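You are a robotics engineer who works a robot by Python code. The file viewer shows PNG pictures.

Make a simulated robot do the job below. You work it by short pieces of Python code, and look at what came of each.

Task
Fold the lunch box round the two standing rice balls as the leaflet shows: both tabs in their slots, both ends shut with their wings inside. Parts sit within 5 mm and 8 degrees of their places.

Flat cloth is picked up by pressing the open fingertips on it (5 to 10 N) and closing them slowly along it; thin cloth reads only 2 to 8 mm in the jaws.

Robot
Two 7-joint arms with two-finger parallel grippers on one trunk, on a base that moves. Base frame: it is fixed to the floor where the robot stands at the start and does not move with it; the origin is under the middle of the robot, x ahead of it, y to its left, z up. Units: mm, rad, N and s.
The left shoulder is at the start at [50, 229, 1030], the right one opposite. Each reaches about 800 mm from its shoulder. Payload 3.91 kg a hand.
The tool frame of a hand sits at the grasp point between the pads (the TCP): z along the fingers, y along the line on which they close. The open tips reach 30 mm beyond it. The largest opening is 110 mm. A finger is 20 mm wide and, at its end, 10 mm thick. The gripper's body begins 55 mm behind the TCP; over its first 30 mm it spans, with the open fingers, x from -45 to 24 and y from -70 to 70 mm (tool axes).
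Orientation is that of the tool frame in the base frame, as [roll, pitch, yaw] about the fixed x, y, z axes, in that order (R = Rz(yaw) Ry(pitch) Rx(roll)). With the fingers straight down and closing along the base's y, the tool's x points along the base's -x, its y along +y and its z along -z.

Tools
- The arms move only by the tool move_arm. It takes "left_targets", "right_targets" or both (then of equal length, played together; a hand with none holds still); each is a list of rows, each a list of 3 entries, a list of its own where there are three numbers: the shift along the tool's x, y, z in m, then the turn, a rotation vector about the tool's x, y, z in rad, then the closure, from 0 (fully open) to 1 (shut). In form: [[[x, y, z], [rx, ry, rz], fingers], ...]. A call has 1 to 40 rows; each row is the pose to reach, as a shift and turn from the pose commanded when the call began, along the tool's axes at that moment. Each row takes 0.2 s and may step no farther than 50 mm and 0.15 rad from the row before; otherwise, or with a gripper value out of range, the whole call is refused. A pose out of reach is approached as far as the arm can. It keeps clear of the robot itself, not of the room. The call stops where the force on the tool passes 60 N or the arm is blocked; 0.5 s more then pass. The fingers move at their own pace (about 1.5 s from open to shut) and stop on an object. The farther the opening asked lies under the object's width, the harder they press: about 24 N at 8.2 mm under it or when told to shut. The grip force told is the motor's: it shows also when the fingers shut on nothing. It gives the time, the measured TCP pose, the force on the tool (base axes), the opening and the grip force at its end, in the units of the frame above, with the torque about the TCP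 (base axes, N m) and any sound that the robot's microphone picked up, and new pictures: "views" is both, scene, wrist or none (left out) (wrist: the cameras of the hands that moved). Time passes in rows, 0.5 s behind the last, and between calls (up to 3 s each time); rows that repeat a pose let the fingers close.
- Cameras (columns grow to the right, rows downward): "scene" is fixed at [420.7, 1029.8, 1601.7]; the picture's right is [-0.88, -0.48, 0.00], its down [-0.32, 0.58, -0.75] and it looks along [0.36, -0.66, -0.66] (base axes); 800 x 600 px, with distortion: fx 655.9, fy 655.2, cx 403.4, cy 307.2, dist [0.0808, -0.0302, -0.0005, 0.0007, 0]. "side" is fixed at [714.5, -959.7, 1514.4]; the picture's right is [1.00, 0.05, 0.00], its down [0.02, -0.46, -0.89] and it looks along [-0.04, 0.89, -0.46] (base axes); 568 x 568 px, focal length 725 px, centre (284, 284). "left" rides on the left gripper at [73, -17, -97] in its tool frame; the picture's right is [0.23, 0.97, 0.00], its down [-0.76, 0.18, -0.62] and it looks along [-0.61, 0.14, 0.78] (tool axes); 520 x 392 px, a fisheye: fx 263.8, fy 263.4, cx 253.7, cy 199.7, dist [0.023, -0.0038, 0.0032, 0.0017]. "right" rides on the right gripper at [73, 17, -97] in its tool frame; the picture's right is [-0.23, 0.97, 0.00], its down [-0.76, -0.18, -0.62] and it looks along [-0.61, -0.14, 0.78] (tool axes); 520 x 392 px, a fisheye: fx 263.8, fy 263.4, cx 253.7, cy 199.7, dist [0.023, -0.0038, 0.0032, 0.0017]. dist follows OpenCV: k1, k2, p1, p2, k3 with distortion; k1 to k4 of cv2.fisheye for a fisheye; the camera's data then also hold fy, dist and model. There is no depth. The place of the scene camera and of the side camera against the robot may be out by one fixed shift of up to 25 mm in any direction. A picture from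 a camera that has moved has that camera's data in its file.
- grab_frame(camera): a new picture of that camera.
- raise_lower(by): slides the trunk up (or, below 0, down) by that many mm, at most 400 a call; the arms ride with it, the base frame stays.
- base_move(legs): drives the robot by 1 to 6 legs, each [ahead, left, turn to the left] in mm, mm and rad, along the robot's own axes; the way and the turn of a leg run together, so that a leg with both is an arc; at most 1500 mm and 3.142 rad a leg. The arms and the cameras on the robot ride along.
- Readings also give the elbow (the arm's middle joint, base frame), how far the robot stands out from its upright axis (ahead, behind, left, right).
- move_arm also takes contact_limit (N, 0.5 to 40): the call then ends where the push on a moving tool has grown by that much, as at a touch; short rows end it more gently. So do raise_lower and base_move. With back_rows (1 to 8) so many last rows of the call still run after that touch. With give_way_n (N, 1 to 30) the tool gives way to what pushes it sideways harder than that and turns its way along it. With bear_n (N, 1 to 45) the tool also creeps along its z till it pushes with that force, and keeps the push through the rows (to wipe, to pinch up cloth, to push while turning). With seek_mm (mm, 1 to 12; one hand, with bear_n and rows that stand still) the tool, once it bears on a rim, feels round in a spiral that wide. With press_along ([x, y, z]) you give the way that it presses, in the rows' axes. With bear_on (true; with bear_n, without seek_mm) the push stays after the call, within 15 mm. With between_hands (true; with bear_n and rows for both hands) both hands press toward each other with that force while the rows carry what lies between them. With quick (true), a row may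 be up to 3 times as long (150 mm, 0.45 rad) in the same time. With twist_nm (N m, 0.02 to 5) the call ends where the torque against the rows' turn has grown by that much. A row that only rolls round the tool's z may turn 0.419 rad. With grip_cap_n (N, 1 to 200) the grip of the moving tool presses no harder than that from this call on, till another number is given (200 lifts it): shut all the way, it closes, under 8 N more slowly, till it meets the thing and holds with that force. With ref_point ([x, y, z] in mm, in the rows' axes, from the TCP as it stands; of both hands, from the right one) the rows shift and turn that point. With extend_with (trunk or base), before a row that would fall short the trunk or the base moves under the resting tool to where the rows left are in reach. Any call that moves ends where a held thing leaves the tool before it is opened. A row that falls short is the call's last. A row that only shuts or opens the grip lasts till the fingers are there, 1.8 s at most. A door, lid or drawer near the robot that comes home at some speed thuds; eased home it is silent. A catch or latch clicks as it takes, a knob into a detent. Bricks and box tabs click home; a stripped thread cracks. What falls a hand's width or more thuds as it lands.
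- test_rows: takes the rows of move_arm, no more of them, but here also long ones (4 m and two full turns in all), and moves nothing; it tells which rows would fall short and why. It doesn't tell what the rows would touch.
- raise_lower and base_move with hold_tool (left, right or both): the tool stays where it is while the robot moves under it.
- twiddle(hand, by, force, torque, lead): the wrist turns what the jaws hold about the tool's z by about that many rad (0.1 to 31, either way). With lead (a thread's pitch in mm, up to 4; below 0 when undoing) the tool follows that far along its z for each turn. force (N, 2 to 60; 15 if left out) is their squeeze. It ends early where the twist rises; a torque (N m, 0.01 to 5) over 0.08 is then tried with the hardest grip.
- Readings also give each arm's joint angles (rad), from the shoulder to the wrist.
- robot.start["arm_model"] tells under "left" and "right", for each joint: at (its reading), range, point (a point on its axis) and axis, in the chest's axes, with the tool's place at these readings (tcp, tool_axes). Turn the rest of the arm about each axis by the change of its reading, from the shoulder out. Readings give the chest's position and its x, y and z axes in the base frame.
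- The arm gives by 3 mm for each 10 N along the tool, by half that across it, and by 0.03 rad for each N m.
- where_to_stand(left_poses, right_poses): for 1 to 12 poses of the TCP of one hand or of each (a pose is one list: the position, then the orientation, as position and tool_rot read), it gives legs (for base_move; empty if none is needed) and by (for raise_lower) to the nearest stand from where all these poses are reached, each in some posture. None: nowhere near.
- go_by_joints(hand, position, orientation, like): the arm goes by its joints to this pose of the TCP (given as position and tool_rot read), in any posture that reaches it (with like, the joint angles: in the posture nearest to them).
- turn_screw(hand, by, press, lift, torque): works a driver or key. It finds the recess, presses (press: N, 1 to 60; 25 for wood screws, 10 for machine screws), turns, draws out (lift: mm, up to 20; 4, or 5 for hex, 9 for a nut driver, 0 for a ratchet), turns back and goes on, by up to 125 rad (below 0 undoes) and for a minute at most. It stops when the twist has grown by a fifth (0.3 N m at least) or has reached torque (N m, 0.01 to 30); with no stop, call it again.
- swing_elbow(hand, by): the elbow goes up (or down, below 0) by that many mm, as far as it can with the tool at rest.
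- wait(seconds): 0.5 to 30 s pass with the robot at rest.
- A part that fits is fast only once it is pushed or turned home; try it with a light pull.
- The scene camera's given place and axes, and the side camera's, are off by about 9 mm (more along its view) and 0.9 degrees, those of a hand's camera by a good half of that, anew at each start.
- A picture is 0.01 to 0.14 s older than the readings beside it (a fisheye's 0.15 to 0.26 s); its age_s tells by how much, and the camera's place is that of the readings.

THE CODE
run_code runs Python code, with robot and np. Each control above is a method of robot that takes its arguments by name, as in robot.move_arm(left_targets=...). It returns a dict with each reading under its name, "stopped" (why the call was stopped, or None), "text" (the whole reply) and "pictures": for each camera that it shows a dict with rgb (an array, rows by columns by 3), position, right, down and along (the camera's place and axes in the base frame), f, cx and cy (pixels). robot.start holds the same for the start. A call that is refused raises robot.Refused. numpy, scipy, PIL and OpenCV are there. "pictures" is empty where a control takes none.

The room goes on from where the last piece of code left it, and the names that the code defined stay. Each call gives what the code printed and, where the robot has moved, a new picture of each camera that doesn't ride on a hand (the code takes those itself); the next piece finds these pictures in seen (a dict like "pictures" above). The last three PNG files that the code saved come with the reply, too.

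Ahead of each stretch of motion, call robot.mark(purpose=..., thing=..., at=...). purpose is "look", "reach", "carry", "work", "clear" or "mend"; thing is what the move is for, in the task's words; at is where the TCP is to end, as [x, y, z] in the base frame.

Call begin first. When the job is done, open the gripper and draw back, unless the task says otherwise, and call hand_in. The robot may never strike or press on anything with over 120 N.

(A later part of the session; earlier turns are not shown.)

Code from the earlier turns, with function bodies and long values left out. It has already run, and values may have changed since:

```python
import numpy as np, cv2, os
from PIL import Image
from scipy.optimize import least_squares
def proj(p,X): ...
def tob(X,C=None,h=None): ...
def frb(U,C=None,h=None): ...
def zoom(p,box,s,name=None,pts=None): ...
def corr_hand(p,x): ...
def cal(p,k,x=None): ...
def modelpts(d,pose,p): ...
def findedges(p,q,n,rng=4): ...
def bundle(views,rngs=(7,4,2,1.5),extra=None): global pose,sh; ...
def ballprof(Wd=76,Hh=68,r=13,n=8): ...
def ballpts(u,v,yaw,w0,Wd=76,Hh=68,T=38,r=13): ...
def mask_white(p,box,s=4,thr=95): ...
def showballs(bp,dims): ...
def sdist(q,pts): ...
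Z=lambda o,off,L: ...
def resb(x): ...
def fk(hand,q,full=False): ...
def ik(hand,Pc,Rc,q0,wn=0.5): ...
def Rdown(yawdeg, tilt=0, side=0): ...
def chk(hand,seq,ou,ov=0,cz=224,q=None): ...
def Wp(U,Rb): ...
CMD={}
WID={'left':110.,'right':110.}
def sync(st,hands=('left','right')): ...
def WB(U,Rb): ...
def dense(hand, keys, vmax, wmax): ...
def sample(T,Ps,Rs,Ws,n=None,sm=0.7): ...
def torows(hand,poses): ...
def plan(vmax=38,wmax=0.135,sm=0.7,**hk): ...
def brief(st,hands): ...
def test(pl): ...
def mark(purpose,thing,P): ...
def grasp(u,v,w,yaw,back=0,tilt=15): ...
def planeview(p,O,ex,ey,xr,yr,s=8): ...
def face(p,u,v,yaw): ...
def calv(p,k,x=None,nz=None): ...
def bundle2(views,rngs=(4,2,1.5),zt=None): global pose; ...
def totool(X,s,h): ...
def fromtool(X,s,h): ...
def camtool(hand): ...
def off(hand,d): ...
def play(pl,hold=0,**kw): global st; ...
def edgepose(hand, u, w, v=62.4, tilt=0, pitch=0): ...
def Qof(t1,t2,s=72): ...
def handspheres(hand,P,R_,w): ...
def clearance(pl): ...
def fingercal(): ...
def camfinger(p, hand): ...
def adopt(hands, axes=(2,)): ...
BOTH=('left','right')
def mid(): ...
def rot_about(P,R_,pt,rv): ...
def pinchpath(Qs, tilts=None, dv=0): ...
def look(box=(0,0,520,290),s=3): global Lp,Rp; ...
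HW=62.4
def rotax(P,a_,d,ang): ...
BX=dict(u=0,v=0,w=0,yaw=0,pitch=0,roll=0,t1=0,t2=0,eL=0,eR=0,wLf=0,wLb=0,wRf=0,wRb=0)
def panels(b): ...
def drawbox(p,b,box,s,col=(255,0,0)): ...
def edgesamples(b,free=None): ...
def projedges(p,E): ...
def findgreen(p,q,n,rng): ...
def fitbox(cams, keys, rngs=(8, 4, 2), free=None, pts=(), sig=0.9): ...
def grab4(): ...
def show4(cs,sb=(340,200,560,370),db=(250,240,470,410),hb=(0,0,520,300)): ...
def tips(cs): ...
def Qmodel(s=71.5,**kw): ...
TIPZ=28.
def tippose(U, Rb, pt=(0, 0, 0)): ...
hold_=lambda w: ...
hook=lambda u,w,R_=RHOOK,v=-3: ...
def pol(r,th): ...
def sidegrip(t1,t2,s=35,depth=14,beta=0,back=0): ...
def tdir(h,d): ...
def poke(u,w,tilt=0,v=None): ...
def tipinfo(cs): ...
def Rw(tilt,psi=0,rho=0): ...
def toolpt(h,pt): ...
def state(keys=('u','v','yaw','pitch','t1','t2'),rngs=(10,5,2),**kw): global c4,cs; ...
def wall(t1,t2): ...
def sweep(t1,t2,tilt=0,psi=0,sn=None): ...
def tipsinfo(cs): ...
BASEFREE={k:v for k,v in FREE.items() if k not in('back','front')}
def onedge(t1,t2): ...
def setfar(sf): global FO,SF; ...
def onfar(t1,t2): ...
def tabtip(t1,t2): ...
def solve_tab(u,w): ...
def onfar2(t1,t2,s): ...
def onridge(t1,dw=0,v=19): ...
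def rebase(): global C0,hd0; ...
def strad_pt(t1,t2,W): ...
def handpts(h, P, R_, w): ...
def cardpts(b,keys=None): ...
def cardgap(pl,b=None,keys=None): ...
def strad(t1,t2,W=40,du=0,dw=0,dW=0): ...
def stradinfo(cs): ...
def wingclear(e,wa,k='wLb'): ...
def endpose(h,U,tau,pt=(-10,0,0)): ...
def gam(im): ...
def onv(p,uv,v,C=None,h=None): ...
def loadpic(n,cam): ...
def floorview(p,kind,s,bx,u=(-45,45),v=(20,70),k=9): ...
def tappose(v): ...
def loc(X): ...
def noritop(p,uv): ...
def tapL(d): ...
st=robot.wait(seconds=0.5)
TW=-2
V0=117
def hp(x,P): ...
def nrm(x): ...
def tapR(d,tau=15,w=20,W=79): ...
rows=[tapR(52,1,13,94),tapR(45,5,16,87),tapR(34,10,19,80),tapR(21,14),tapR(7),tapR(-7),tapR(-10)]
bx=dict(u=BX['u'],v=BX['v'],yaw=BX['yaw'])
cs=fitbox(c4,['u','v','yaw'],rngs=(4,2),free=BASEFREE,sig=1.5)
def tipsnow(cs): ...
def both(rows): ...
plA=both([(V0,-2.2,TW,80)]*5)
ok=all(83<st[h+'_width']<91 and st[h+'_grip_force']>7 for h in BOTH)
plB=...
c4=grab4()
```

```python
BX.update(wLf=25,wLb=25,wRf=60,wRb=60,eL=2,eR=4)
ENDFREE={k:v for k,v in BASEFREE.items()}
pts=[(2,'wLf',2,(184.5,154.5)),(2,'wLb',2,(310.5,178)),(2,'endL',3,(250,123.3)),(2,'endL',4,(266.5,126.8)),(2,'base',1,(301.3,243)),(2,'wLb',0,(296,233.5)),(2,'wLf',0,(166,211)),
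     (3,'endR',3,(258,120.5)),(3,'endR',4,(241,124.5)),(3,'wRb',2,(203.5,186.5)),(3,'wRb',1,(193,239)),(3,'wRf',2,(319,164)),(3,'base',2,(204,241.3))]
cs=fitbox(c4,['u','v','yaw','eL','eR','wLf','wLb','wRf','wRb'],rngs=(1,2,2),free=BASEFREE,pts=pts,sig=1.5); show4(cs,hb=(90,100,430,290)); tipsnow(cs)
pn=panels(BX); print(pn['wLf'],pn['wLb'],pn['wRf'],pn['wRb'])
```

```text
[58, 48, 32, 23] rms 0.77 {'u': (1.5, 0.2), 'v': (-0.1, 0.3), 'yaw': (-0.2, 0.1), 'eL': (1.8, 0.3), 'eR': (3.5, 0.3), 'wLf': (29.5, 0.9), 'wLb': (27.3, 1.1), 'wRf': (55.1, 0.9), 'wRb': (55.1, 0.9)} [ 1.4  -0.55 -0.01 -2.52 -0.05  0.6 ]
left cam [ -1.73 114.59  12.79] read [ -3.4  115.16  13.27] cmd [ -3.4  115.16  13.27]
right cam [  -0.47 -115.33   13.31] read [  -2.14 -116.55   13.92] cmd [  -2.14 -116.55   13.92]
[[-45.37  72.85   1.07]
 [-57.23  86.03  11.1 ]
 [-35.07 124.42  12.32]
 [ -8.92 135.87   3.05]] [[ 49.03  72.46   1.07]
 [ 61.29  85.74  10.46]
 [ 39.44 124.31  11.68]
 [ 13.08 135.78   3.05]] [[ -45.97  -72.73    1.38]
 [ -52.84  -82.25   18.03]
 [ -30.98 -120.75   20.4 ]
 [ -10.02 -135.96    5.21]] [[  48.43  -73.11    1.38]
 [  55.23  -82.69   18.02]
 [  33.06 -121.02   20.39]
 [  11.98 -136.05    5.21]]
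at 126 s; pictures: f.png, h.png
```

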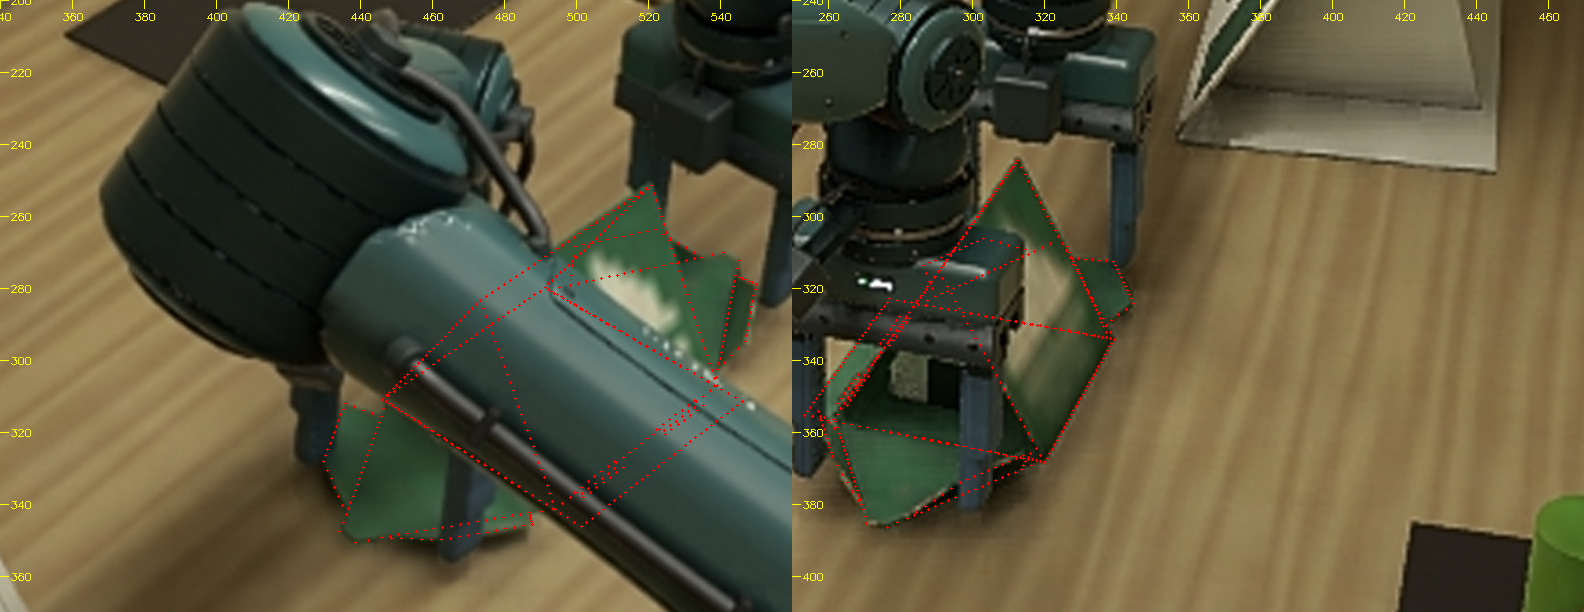

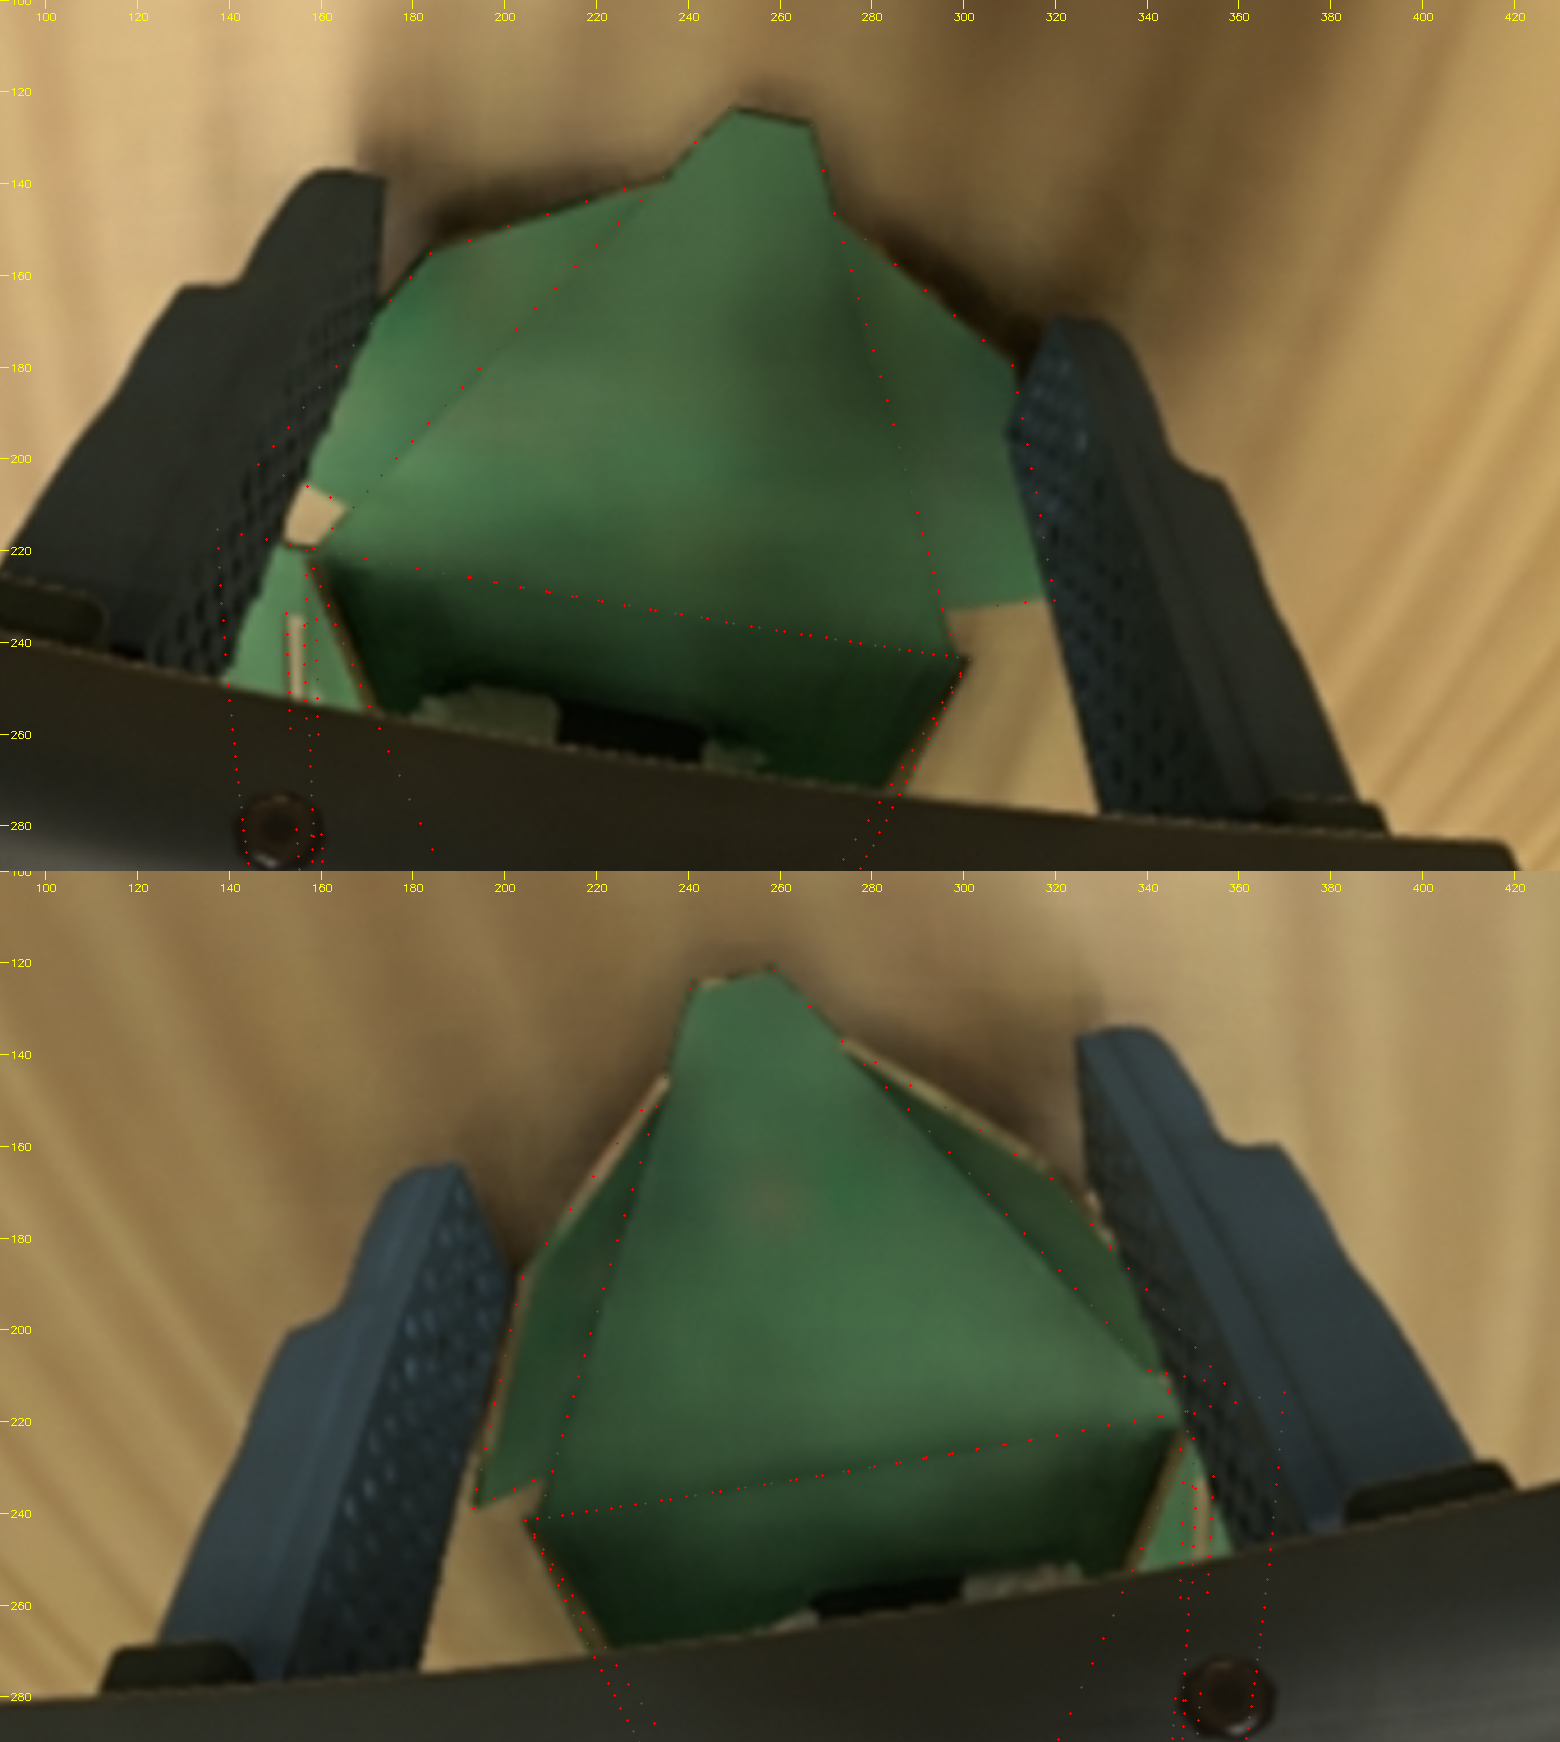

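```python
BX['u']=1.0; BX['yaw']=0.; BX['v']=0.; rebase()
CMD['left']=endpose('left',(-1.4,114.8,12.6),TW); CMD['right']=endpose('right',(-0.6,115.3,12.9),TW); WID.update(left=81,right=72)
Lr=[(114.8,13,96),(115,12.5,96),(115.3,8,96),(115.5,2.8,96),(115.5,2.5,90),(115.3,2.5,85),(115,5,81),(114.3,7,77),(113.3,8.5,72)]
Rr=[(115.3,12.9,72)]*6+[(115,12,72),(114.3,10.5,72),(113.3,8.75,72)]
Bo=[(112,8.75,67.8),(110.7,8.75,63.6),(109.4,8.75,59.4),(108.4,8.75,55.3)]
plA={'left':[(*endpose('left',(0,v,w),TW),W) for v,w,W in Lr+Bo],'right':[(*endpose('right',(0,v,w),TW),W) for v,w,W in Rr+Bo]}
mark('work','wings (fold up)',plA['right'][-1][0])
play(plA,hold=3,grip_cap_n=200)
BX.update(wLf=90,wLb=90,wRf=90,wRb=90,eL=1,eR=1)
c4=grab4(); show4([p for k,p in c4],hb=(90,100,430,290))
```

```text
C0 [693.81 171.41 802.41] hd -16.660276891106783
t=129.5 stopped=stopped in row 14 (left hand): the held thing left the tool; the commanded pose is now the measured one
 left: box [ -3.19 119.8   37.69] err [0. 0. 0.] rot [0. 0. 0.] F [-0.76  0.09 -0.4 ] w 54.9 g 0.4 q [ 2.12  0.36 -2.29  1.8  -1.13  1.06  2.7 ]
 right: box [  -2.05 -118.06   37.79] err [0. 0. 0.] rot [0. 0. 0.] F [-0.26 -0.18  0.6 ] w 55.2 g 0.9 q [ 1.93  0.57 -2.03  1.84 -1.36  1.29  2.75]
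 # left joints allow a turn about the tool's z of: [5.76, -0.524]
 # right joints allow a turn about the tool's z of: [0.349, -5.76]
 # stopped in row 14 (left hand): the held thing left the tool; the commanded pose is now the measured one
at 130 s; pictures: scene, side, f.png, h.png
```

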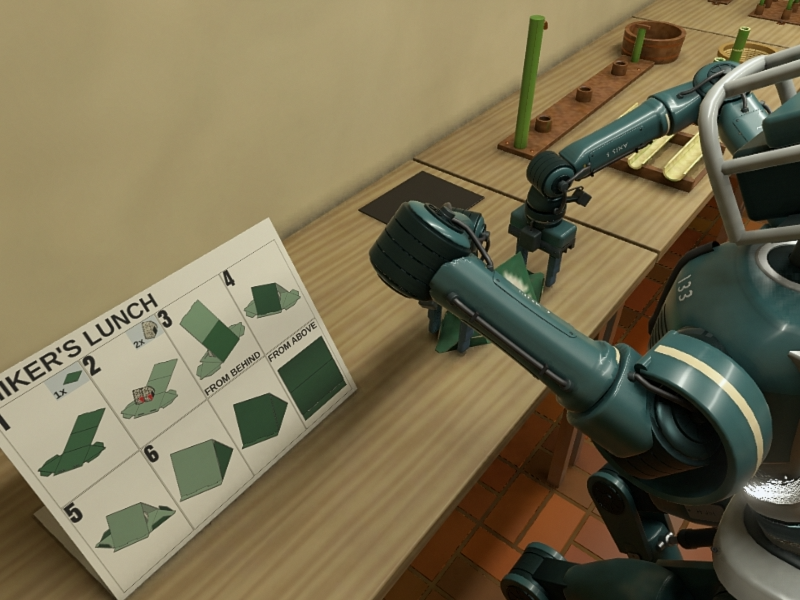

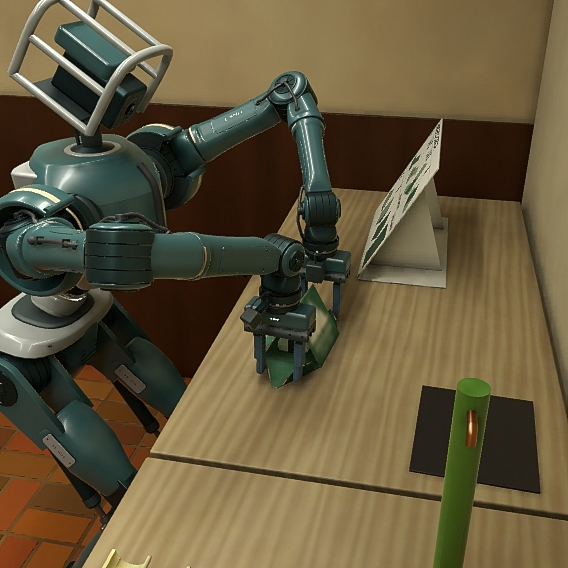

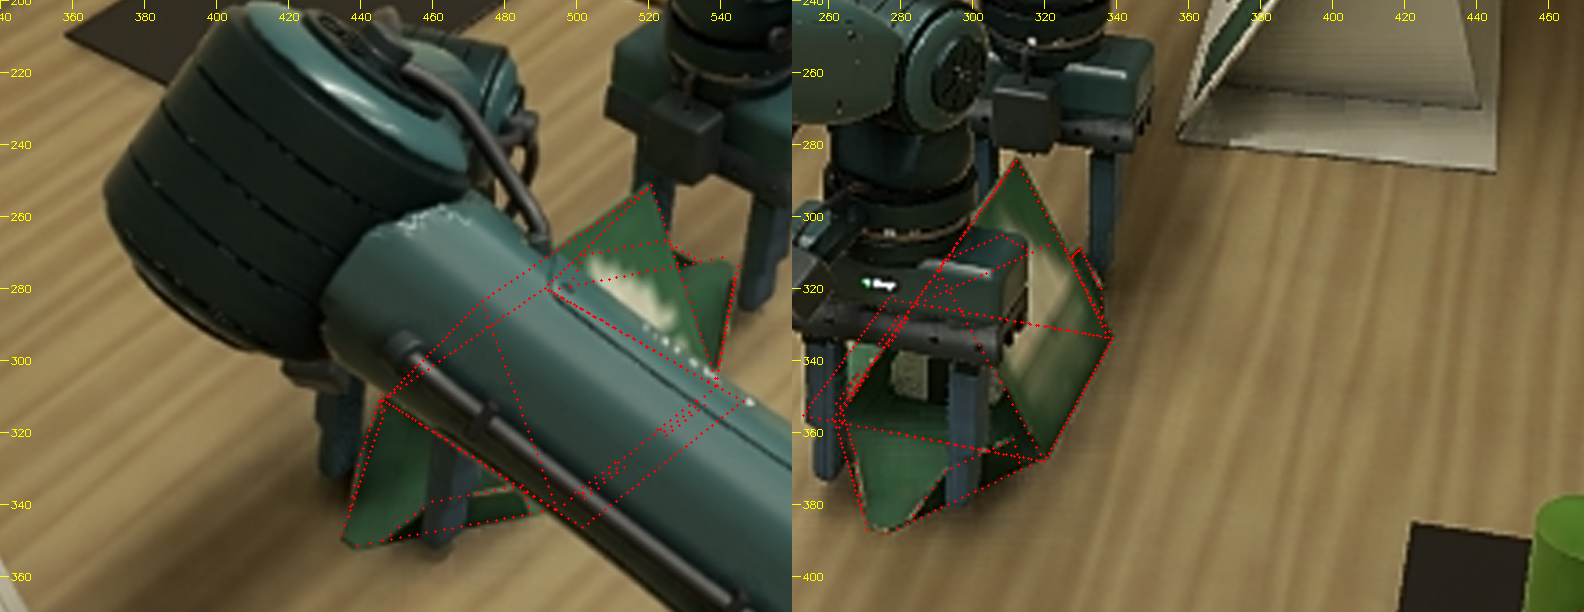

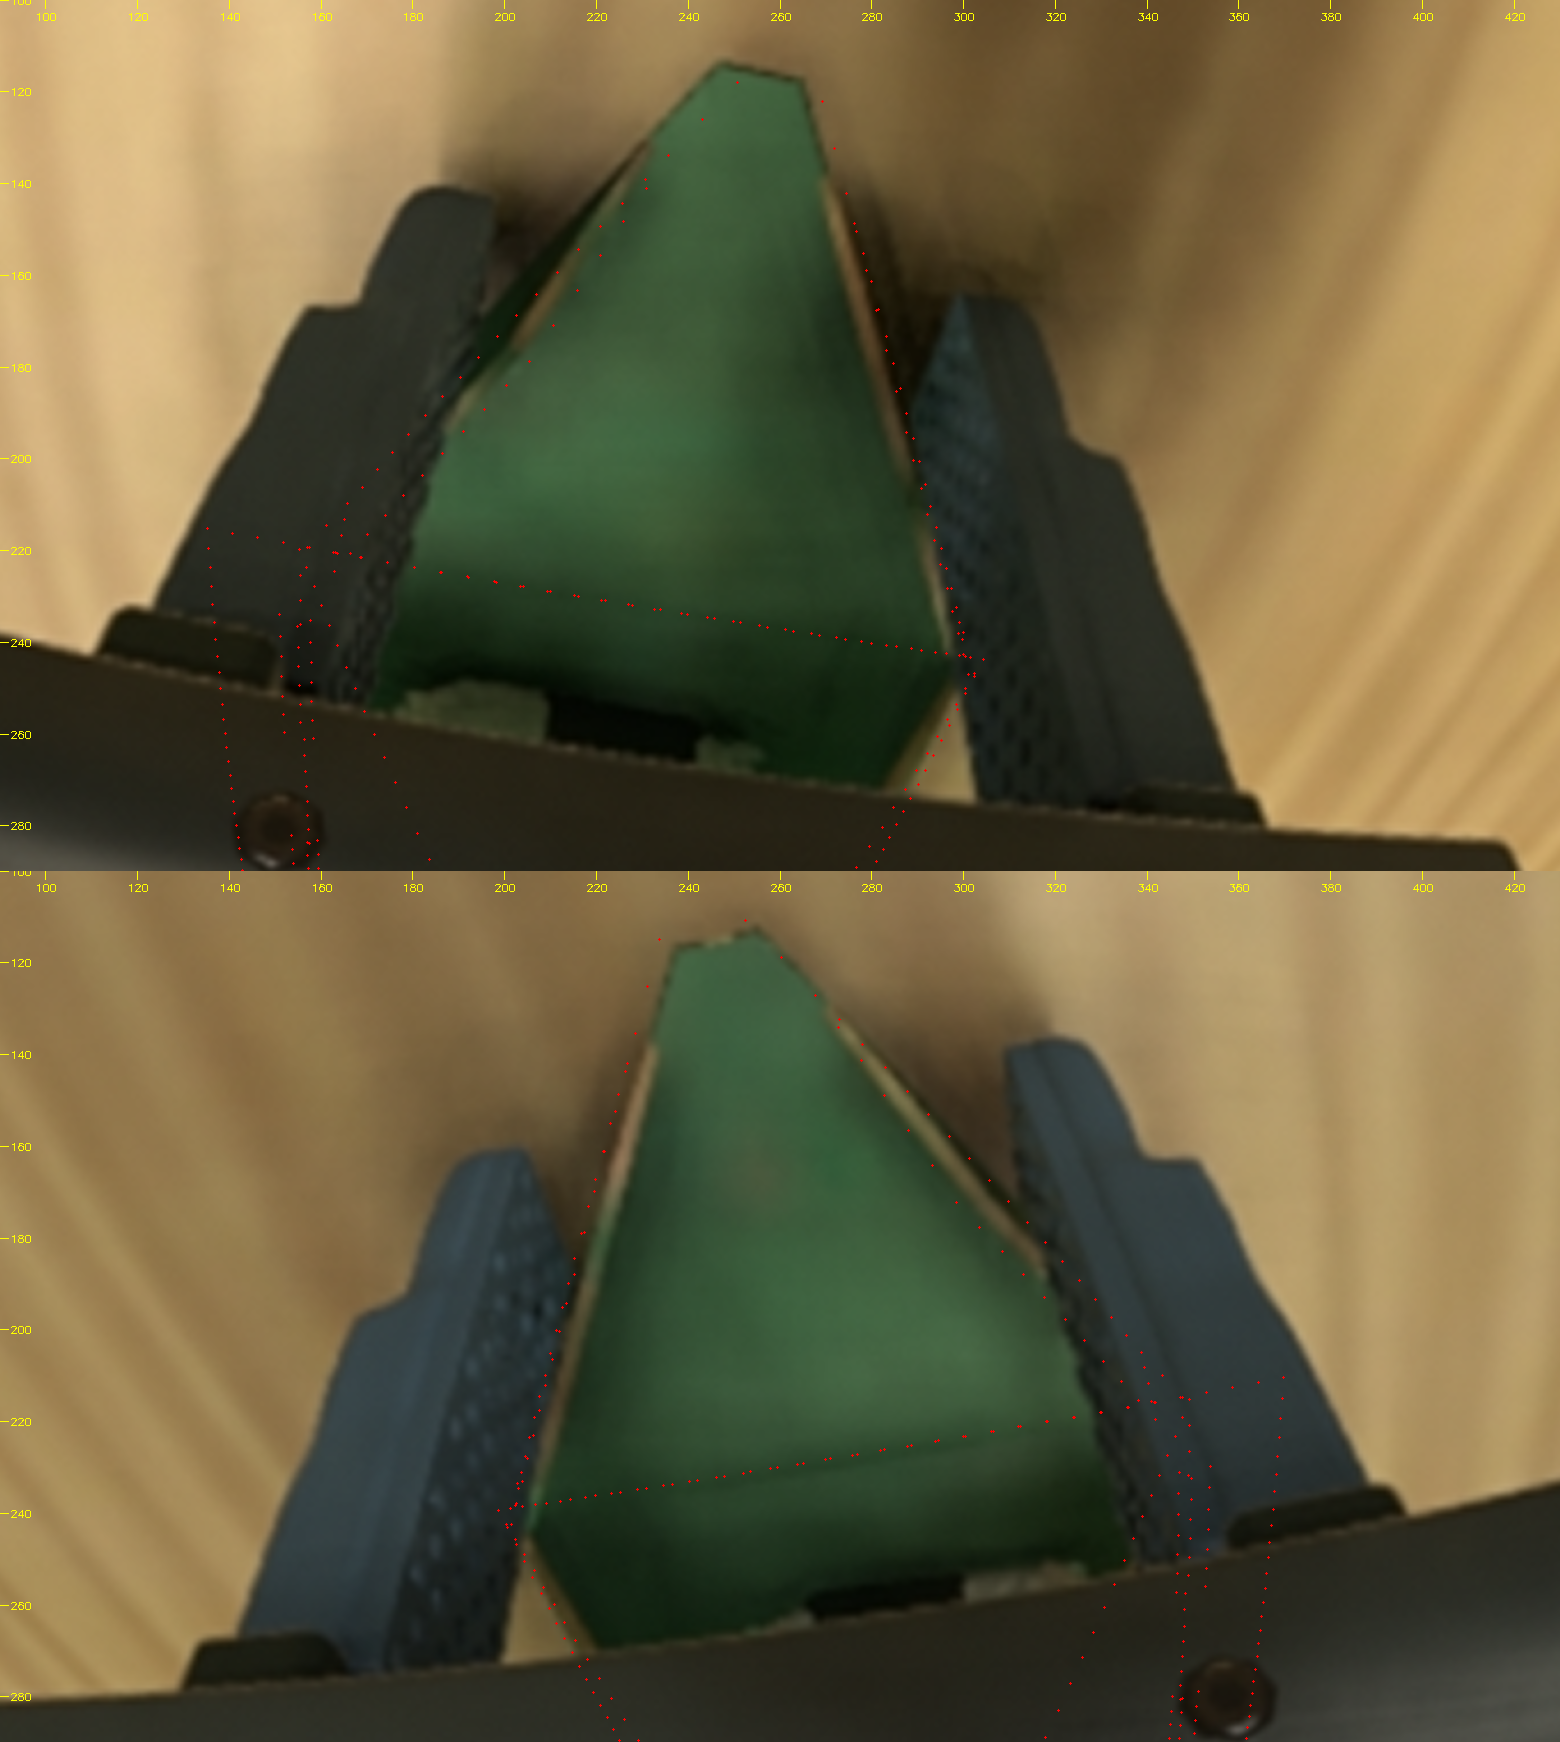

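```python
Image.fromarray(gam(np.hstack([zoom(c4[2][1],(165,105,320,280),5.3),zoom(c4[3][1],(190,105,345,280),5.3)]))).save('f.png')
Image.fromarray(gam(np.hstack([zoom(c4[1][1],(250,335,330,395),10),zoom(c4[0][1],(425,295,505,355),10)]))).save('h.png')
```

```text
at 130 s; pictures: f.png, h.png
```

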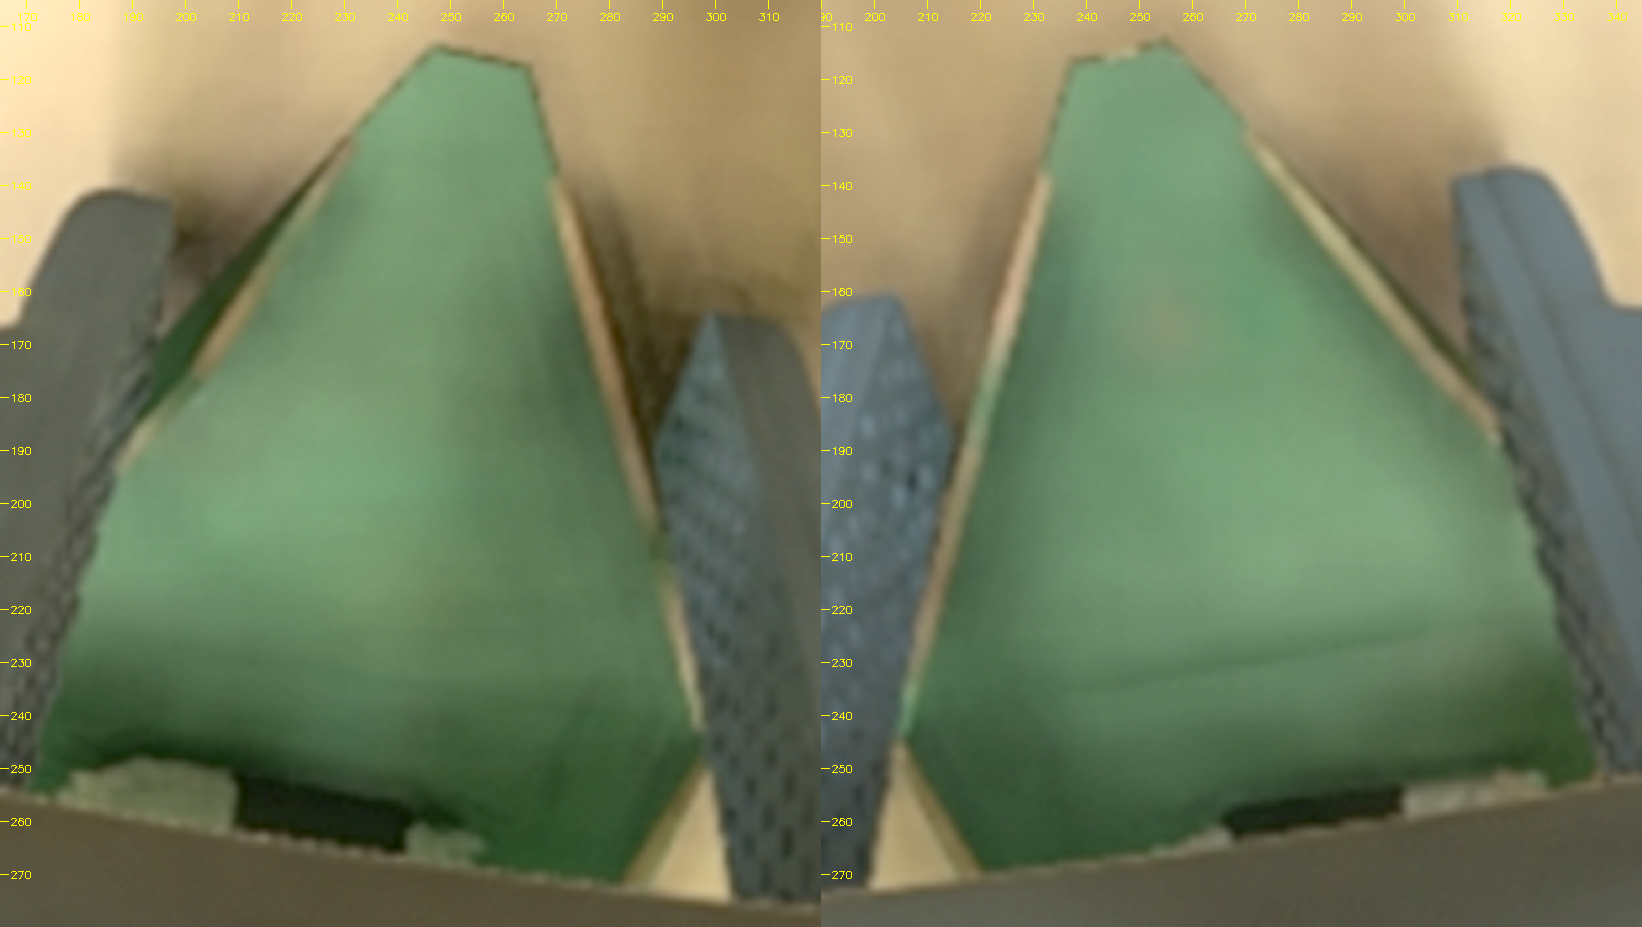

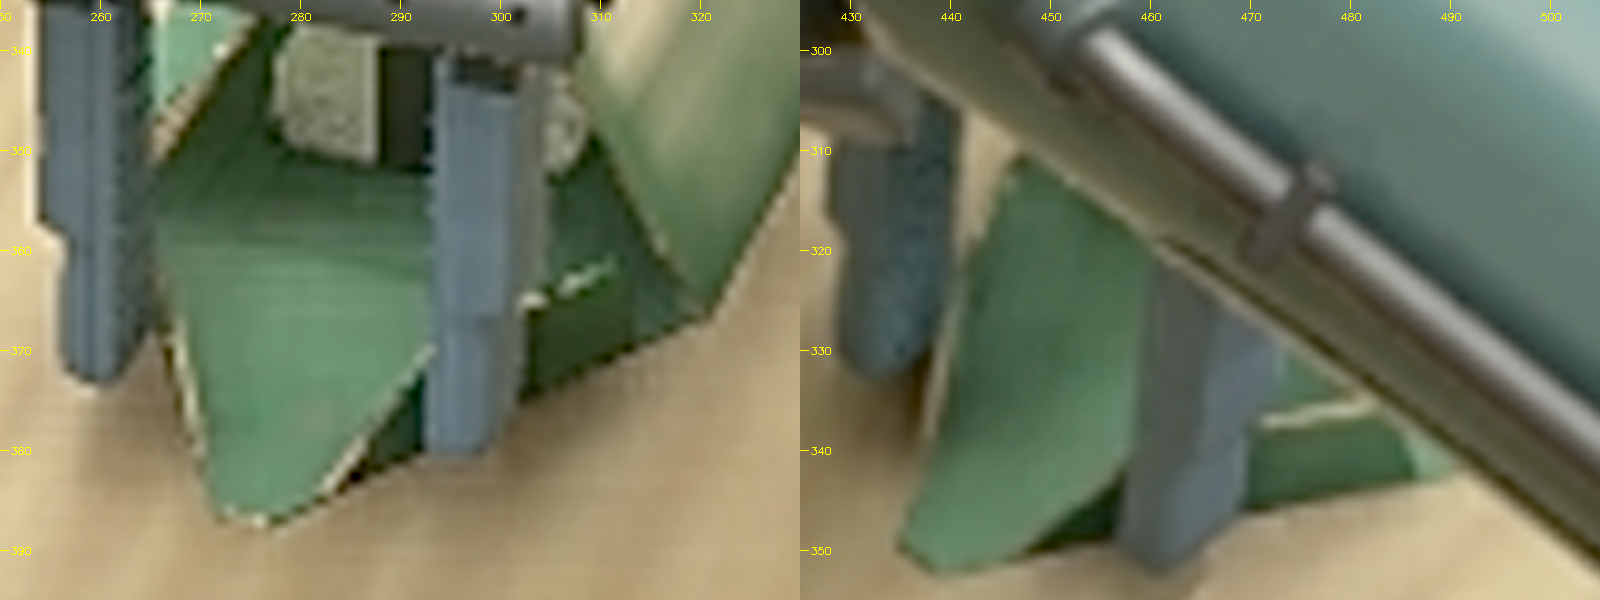

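```python
def fit2(c4,keys,pts=(),edges=(),sig=1.2,prior={}):
    # pts: (cam,panel,corner,uv); edges: (cam,panel,i,j,uv): a pixel on the edge from corner i to j
    nk=len(keys); x0=np.r_[[BX[k] for k in keys],np.zeros(12)]
    def un(x):
        b=dict(BX); b.update(zip(keys,x[:nk])); return b,[c4[0][1],c4[1][1],corr_hand(c4[2][1],x[nk:nk+6]+HO['left']),corr_hand(c4[3][1],x[nk+6:]+HO['right'])]
    def res(x):
        b,cs=un(x); pn=panels(b); r=[]
        for ci,k,j,uv in pts: r+=list((proj(cs[ci],frb(pn[k][j]))[0]-uv)/0.5)
        for ci,k,i,j,uv in edges:
            Q=proj(cs[ci],frb(pn[k][i]+(pn[k][j]-pn[k][i])*np.linspace(-0.1,1.1,25)[:,None])); m=min(np.argmin(np.linalg.norm(Q-uv,axis=1)),23); t=Q[m+1]-Q[m]; d=np.array(uv)-Q[m]
            r.append((t[0]*d[1]-t[1]*d[0])/np.linalg.norm(t)/0.5)
        return np.r_[r,x[nk:]/np.tile([sig]*3+[.003]*3,2),[(x[i]-x0[i])/prior.get(k,30) for i,k in enumerate(keys)]]
    so=least_squares(res,x0,loss='soft_l1',x_scale='jac'); b,cs=un(so.x); BX.update(b); sdv=np.sqrt(np.diag(np.linalg.inv(so.jac.T@so.jac)))
    print('rms',round(float(so.fun.std()*0.5),2),{k:(round(float(BX[k]),1),round(float(s_),1)) for k,s_ in zip(keys,sdv)},so.x[nk:].reshape(2,6)[:,:3].ravel())
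    return cs
HO={'left':np.array([2.0,-0.8,0,0,0,0]),'right':np.array([-1.7,-0.2,1.0,0,0,0])}
pts=[(2,'endL',3,(247,113.5)),(2,'endL',4,(265,117.5)),(2,'wLf',3,(231.3,131)),(2,'wLb',3,(269.7,139)),(2,'wLf',2,(202.5,175.5)),
     (3,'endR',3,(255,112.5)),(3,'endR',4,(237,116.5)),(3,'wRf',3,(270.5,131)),(3,'wRb',3,(232.3,138)),(1,'base',2,(321.2,366.5)),(1,'wRb',1,(311.7,361.2))]
edges=[(2,'wLf',1,2,(190,190)),(2,'wLb',1,2,(291.3,214)),(2,'wLb',1,2,(296.3,240)),(2,'wLb',2,3,(279,170)),(2,'wLb',2,3,(286,197)),(2,'back',0,1,(297,250)),(2,'back',0,1,(284.5,271)),
       (3,'wRf',2,3,(290,155)),(3,'wRf',2,3,(303,172)),(3,'wRf',1,2,(315,185)),(3,'wRb',2,3,(225,165)),(3,'wRb',1,2,(216.5,196)),(3,'wRb',1,2,(209,228)),(3,'back',3,2,(205,248)),(3,'back',3,2,(217.5,269)),
       (0,'wLf',1,2,(472,337.5)),(0,'wLf',1,2,(482,335.5)),(0,'wLf',0,3,(470,346.3)),(0,'wLf',0,3,(486,343)),(1,'wRb',1,2,(303,365))]
cs=fit2(c4,['u','v','yaw','eL','eR','wLf','wLb','wRf','wRb'],pts,edges,prior=dict(u=1.5,v=1.5,yaw=0.5,eL=2,eR=2)); tipsnow(cs); show4(cs,hb=(90,100,430,290))
```

```text
rms 0.44 {'u': (0.3, 0.5), 'v': (2.2, 0.8), 'yaw': (0.1, 0.2), 'eL': (-0.3, 0.8), 'eR': (0.4, 1.1), 'wLf': (93.1, 1.0), 'wLb': (89.1, 0.8), 'wRf': (85.5, 1.0), 'wRb': (91.0, 1.0)} [ 0.71  0.15  0.37  0.18  0.34 -0.02]
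left cam [  0.81 108.99   7.69] read [ -3.14 108.88   9.27] cmd [ -3.14 108.88   9.27]
right cam [  -1.07 -110.57    8.95] read [  -2.43 -111.38    9.41] cmd [  -2.43 -111.38    9.41]
at 130 s; pictures: f.png, h.png
```

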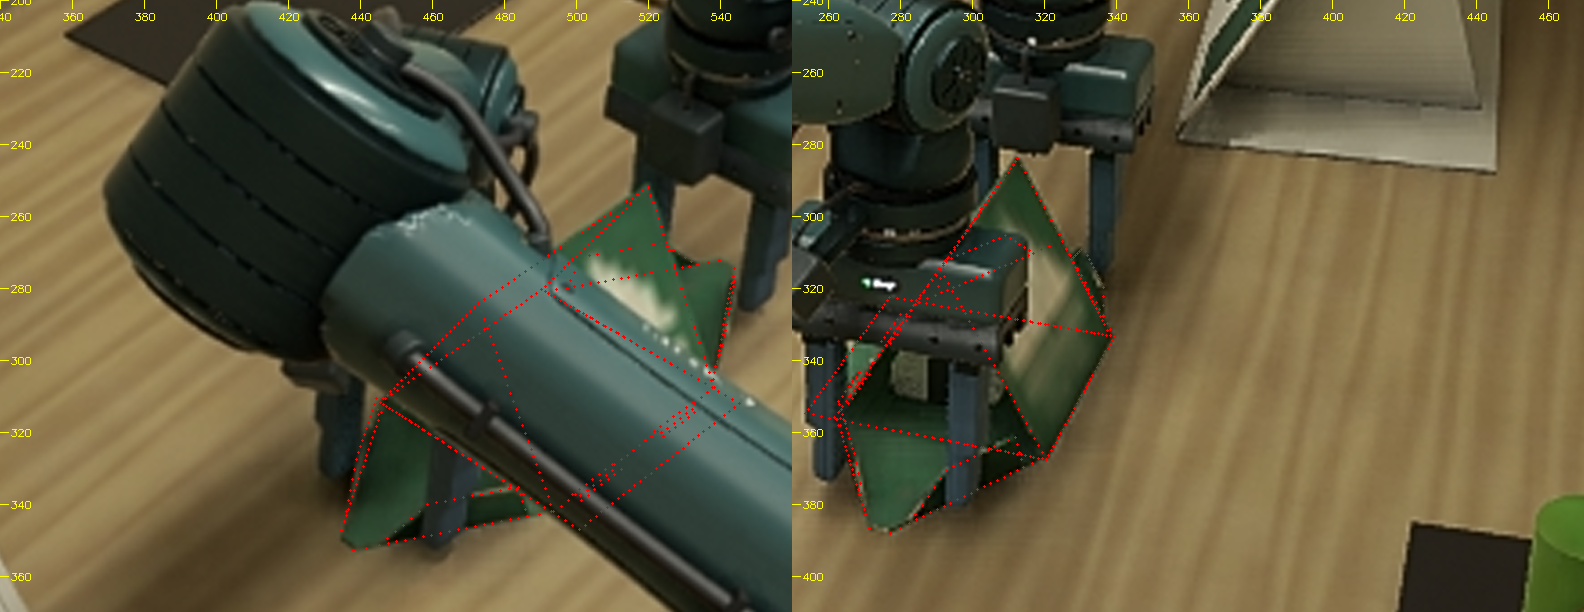

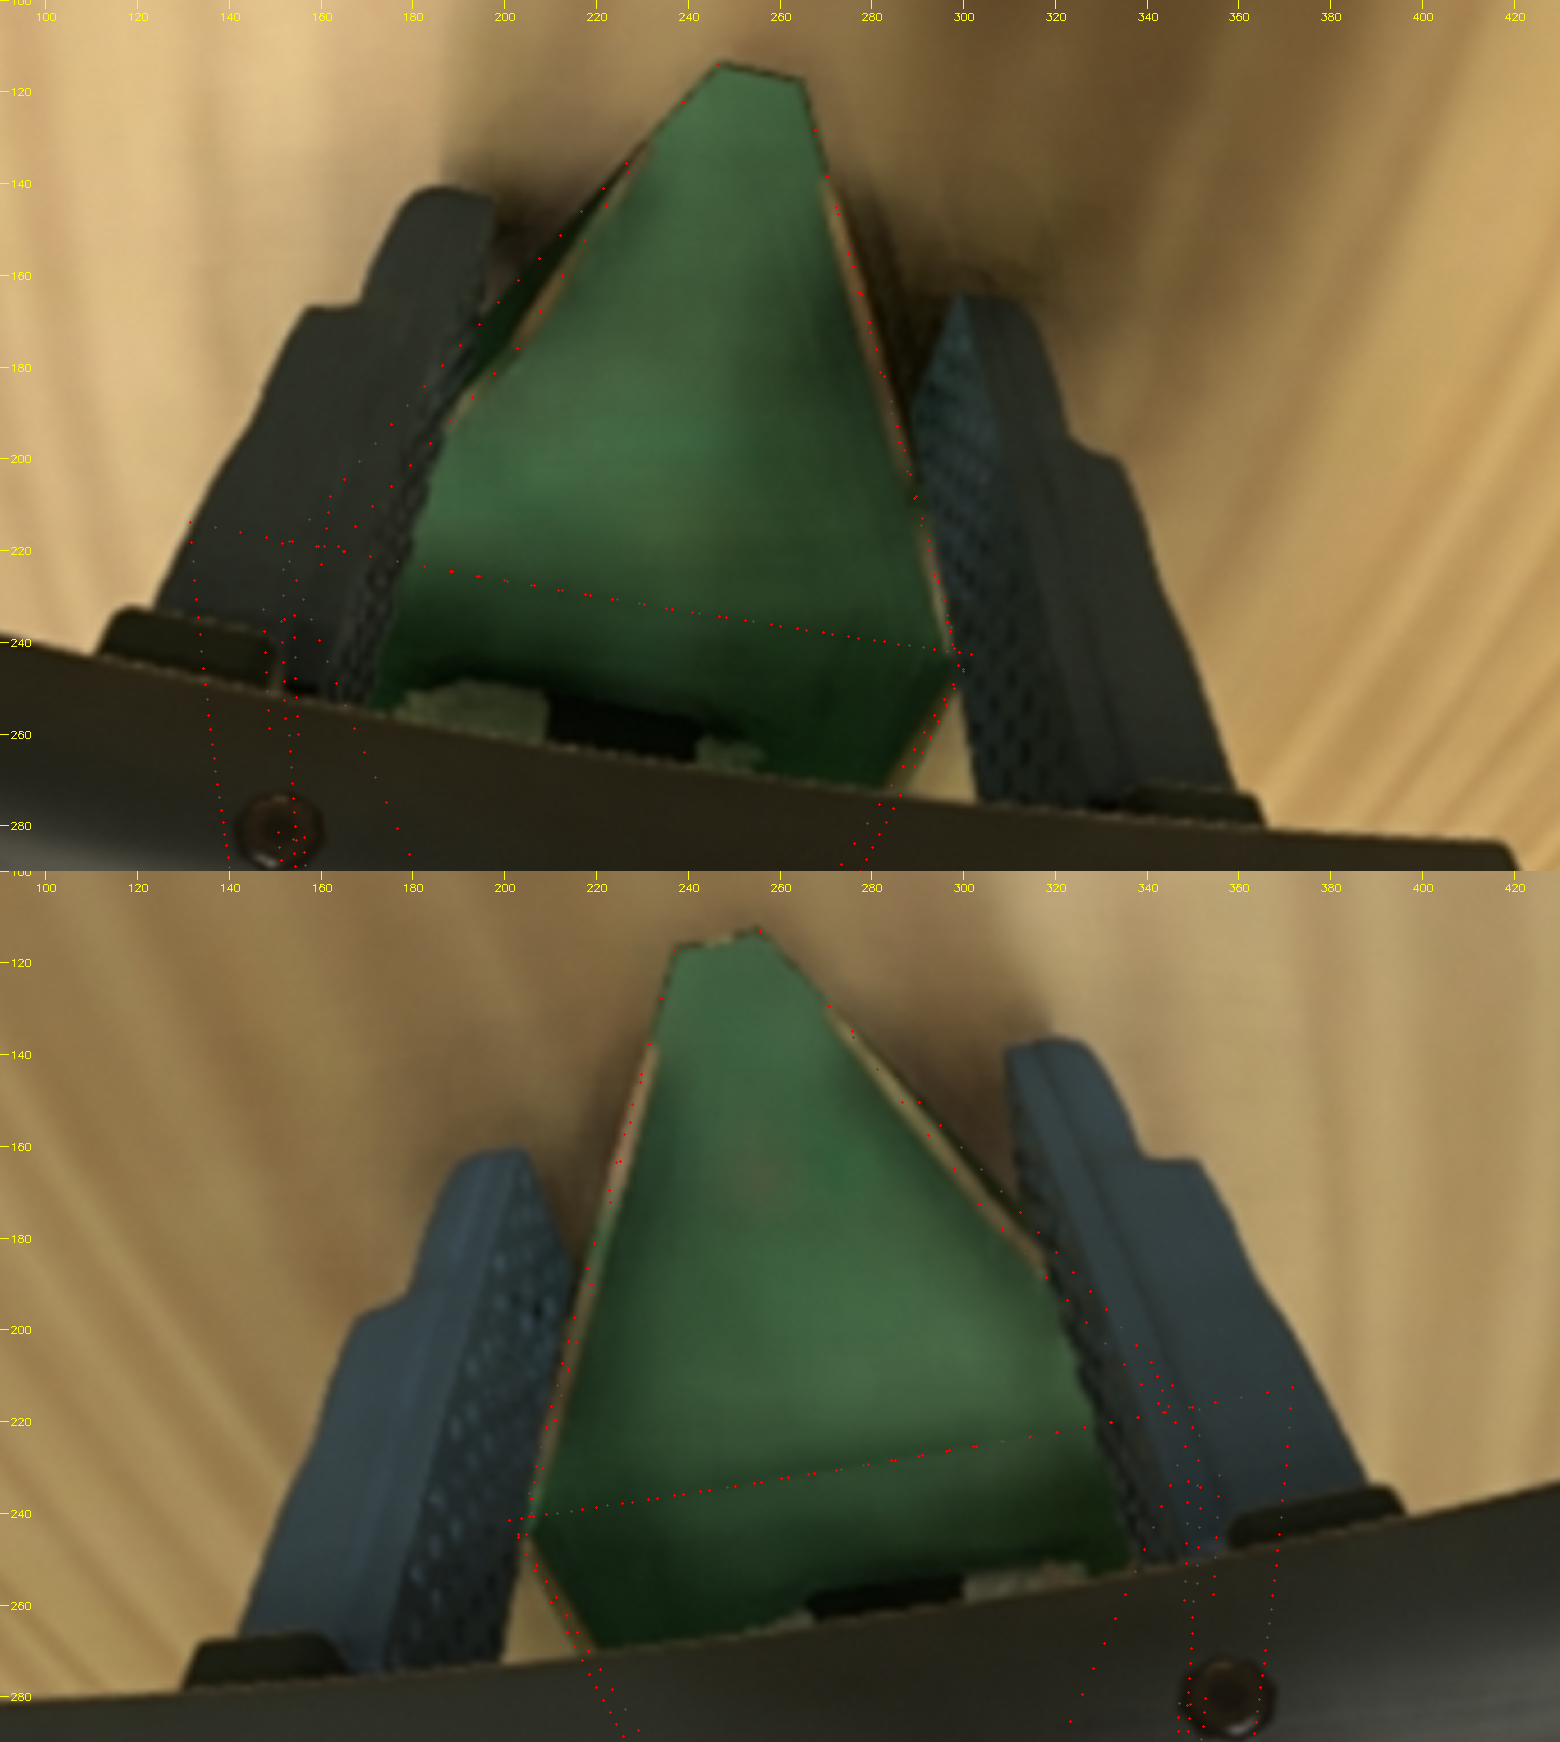

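```python
BX.update(u=0.2,v=1.9,yaw=0.); rebase()
def endpose(h,U,tau,pt=(-10,0,2)):
    s=1 if h=='left' else -1
    return tippose([U[0],s*U[1],U[2]-2],Rdown(270*s,tau),pt)
CMD['left']=endpose('left',(0.8,108.4,8.2),TW); CMD['right']=endpose('right',(-1.05,110.3,8.9),TW); WID.update(left=55.3,right=55.3)
def onend(e,a,n): e=np.radians(e); return HW+a*np.cos(e)-n*np.sin(e),0.75+a*np.sin(e)+n*np.cos(e)
DU={'left':0.,'right':0.}
def endrows(rows): return {h:[(*endpose(h,(DU[h],*onend(e,a,n)),t),W) for e,a,n,t,W in rows] for h in BOTH}
es=[0,1.5,5,9.5,14.5,19.5,24,27.5,29.5,30]
rows=[(e,44.8-0.5*min(1,e/10),7.8,TW+(33.4-TW)*e/30,55.3) for e in es]
plA=endrows(rows); test(plA); clearance(plA)
mark('work','both ends (fold up)',plA['right'][-1][0])
play(plA,hold=2)
BX.update(eL=30,eR=30,wLf=96,wLb=96,wRf=96,wRb=96)
c4=grab4(); cs=[c4[0][1],c4[1][1],corr_hand(c4[2][1],HO['left']),corr_hand(c4[3][1],HO['right'])]; show4(cs,hb=(90,80,430,270))
```

```text
C0 [694.55 173.18 802.41] hd -16.660276891106783
10 rows: every row is in reach
hand-hand 115.0 0 leaflet 80.0 9 table 64.0 q {'left': array([ 1.93,  0.8 , -2.11,  1.88, -0.96,  0.79,  2.3 ]), 'right': array([ 1.73,  0.93, -1.85,  1.89, -1.12,  0.94,  2.36])}
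t=132.0 stopped=None
 left: box [ -2.59 123.25  46.99] err [-2.59  1.53 -0.21] rot [-0.28  0.74  0.24] F [-0.67  0.84  1.2 ] w 54.9 g 1.5 q [ 1.94  0.8  -2.12  1.89 -0.98  0.79  2.32]
 right: box [   0.08 -124.59   47.79] err [ 0.08 -2.86  0.59] rot [-0.11  0.57 -0.12] F [-1.08 -2.31  2.  ] w 55.3 g 1.7 q [ 1.72  0.94 -1.84  1.9  -1.14  0.96  2.37]
 # left_mean force: [0.22, 1.31, 0.57]
 # right_mean force: [-1.1, -2.11, 1.55]
 # left joints allow a turn about the tool's z of: [5.411, -1.047]
 # right joints allow a turn about the tool's z of: [1.047, -5.411]
at 132 s; pictures: scene, side, f.png, h.png
```

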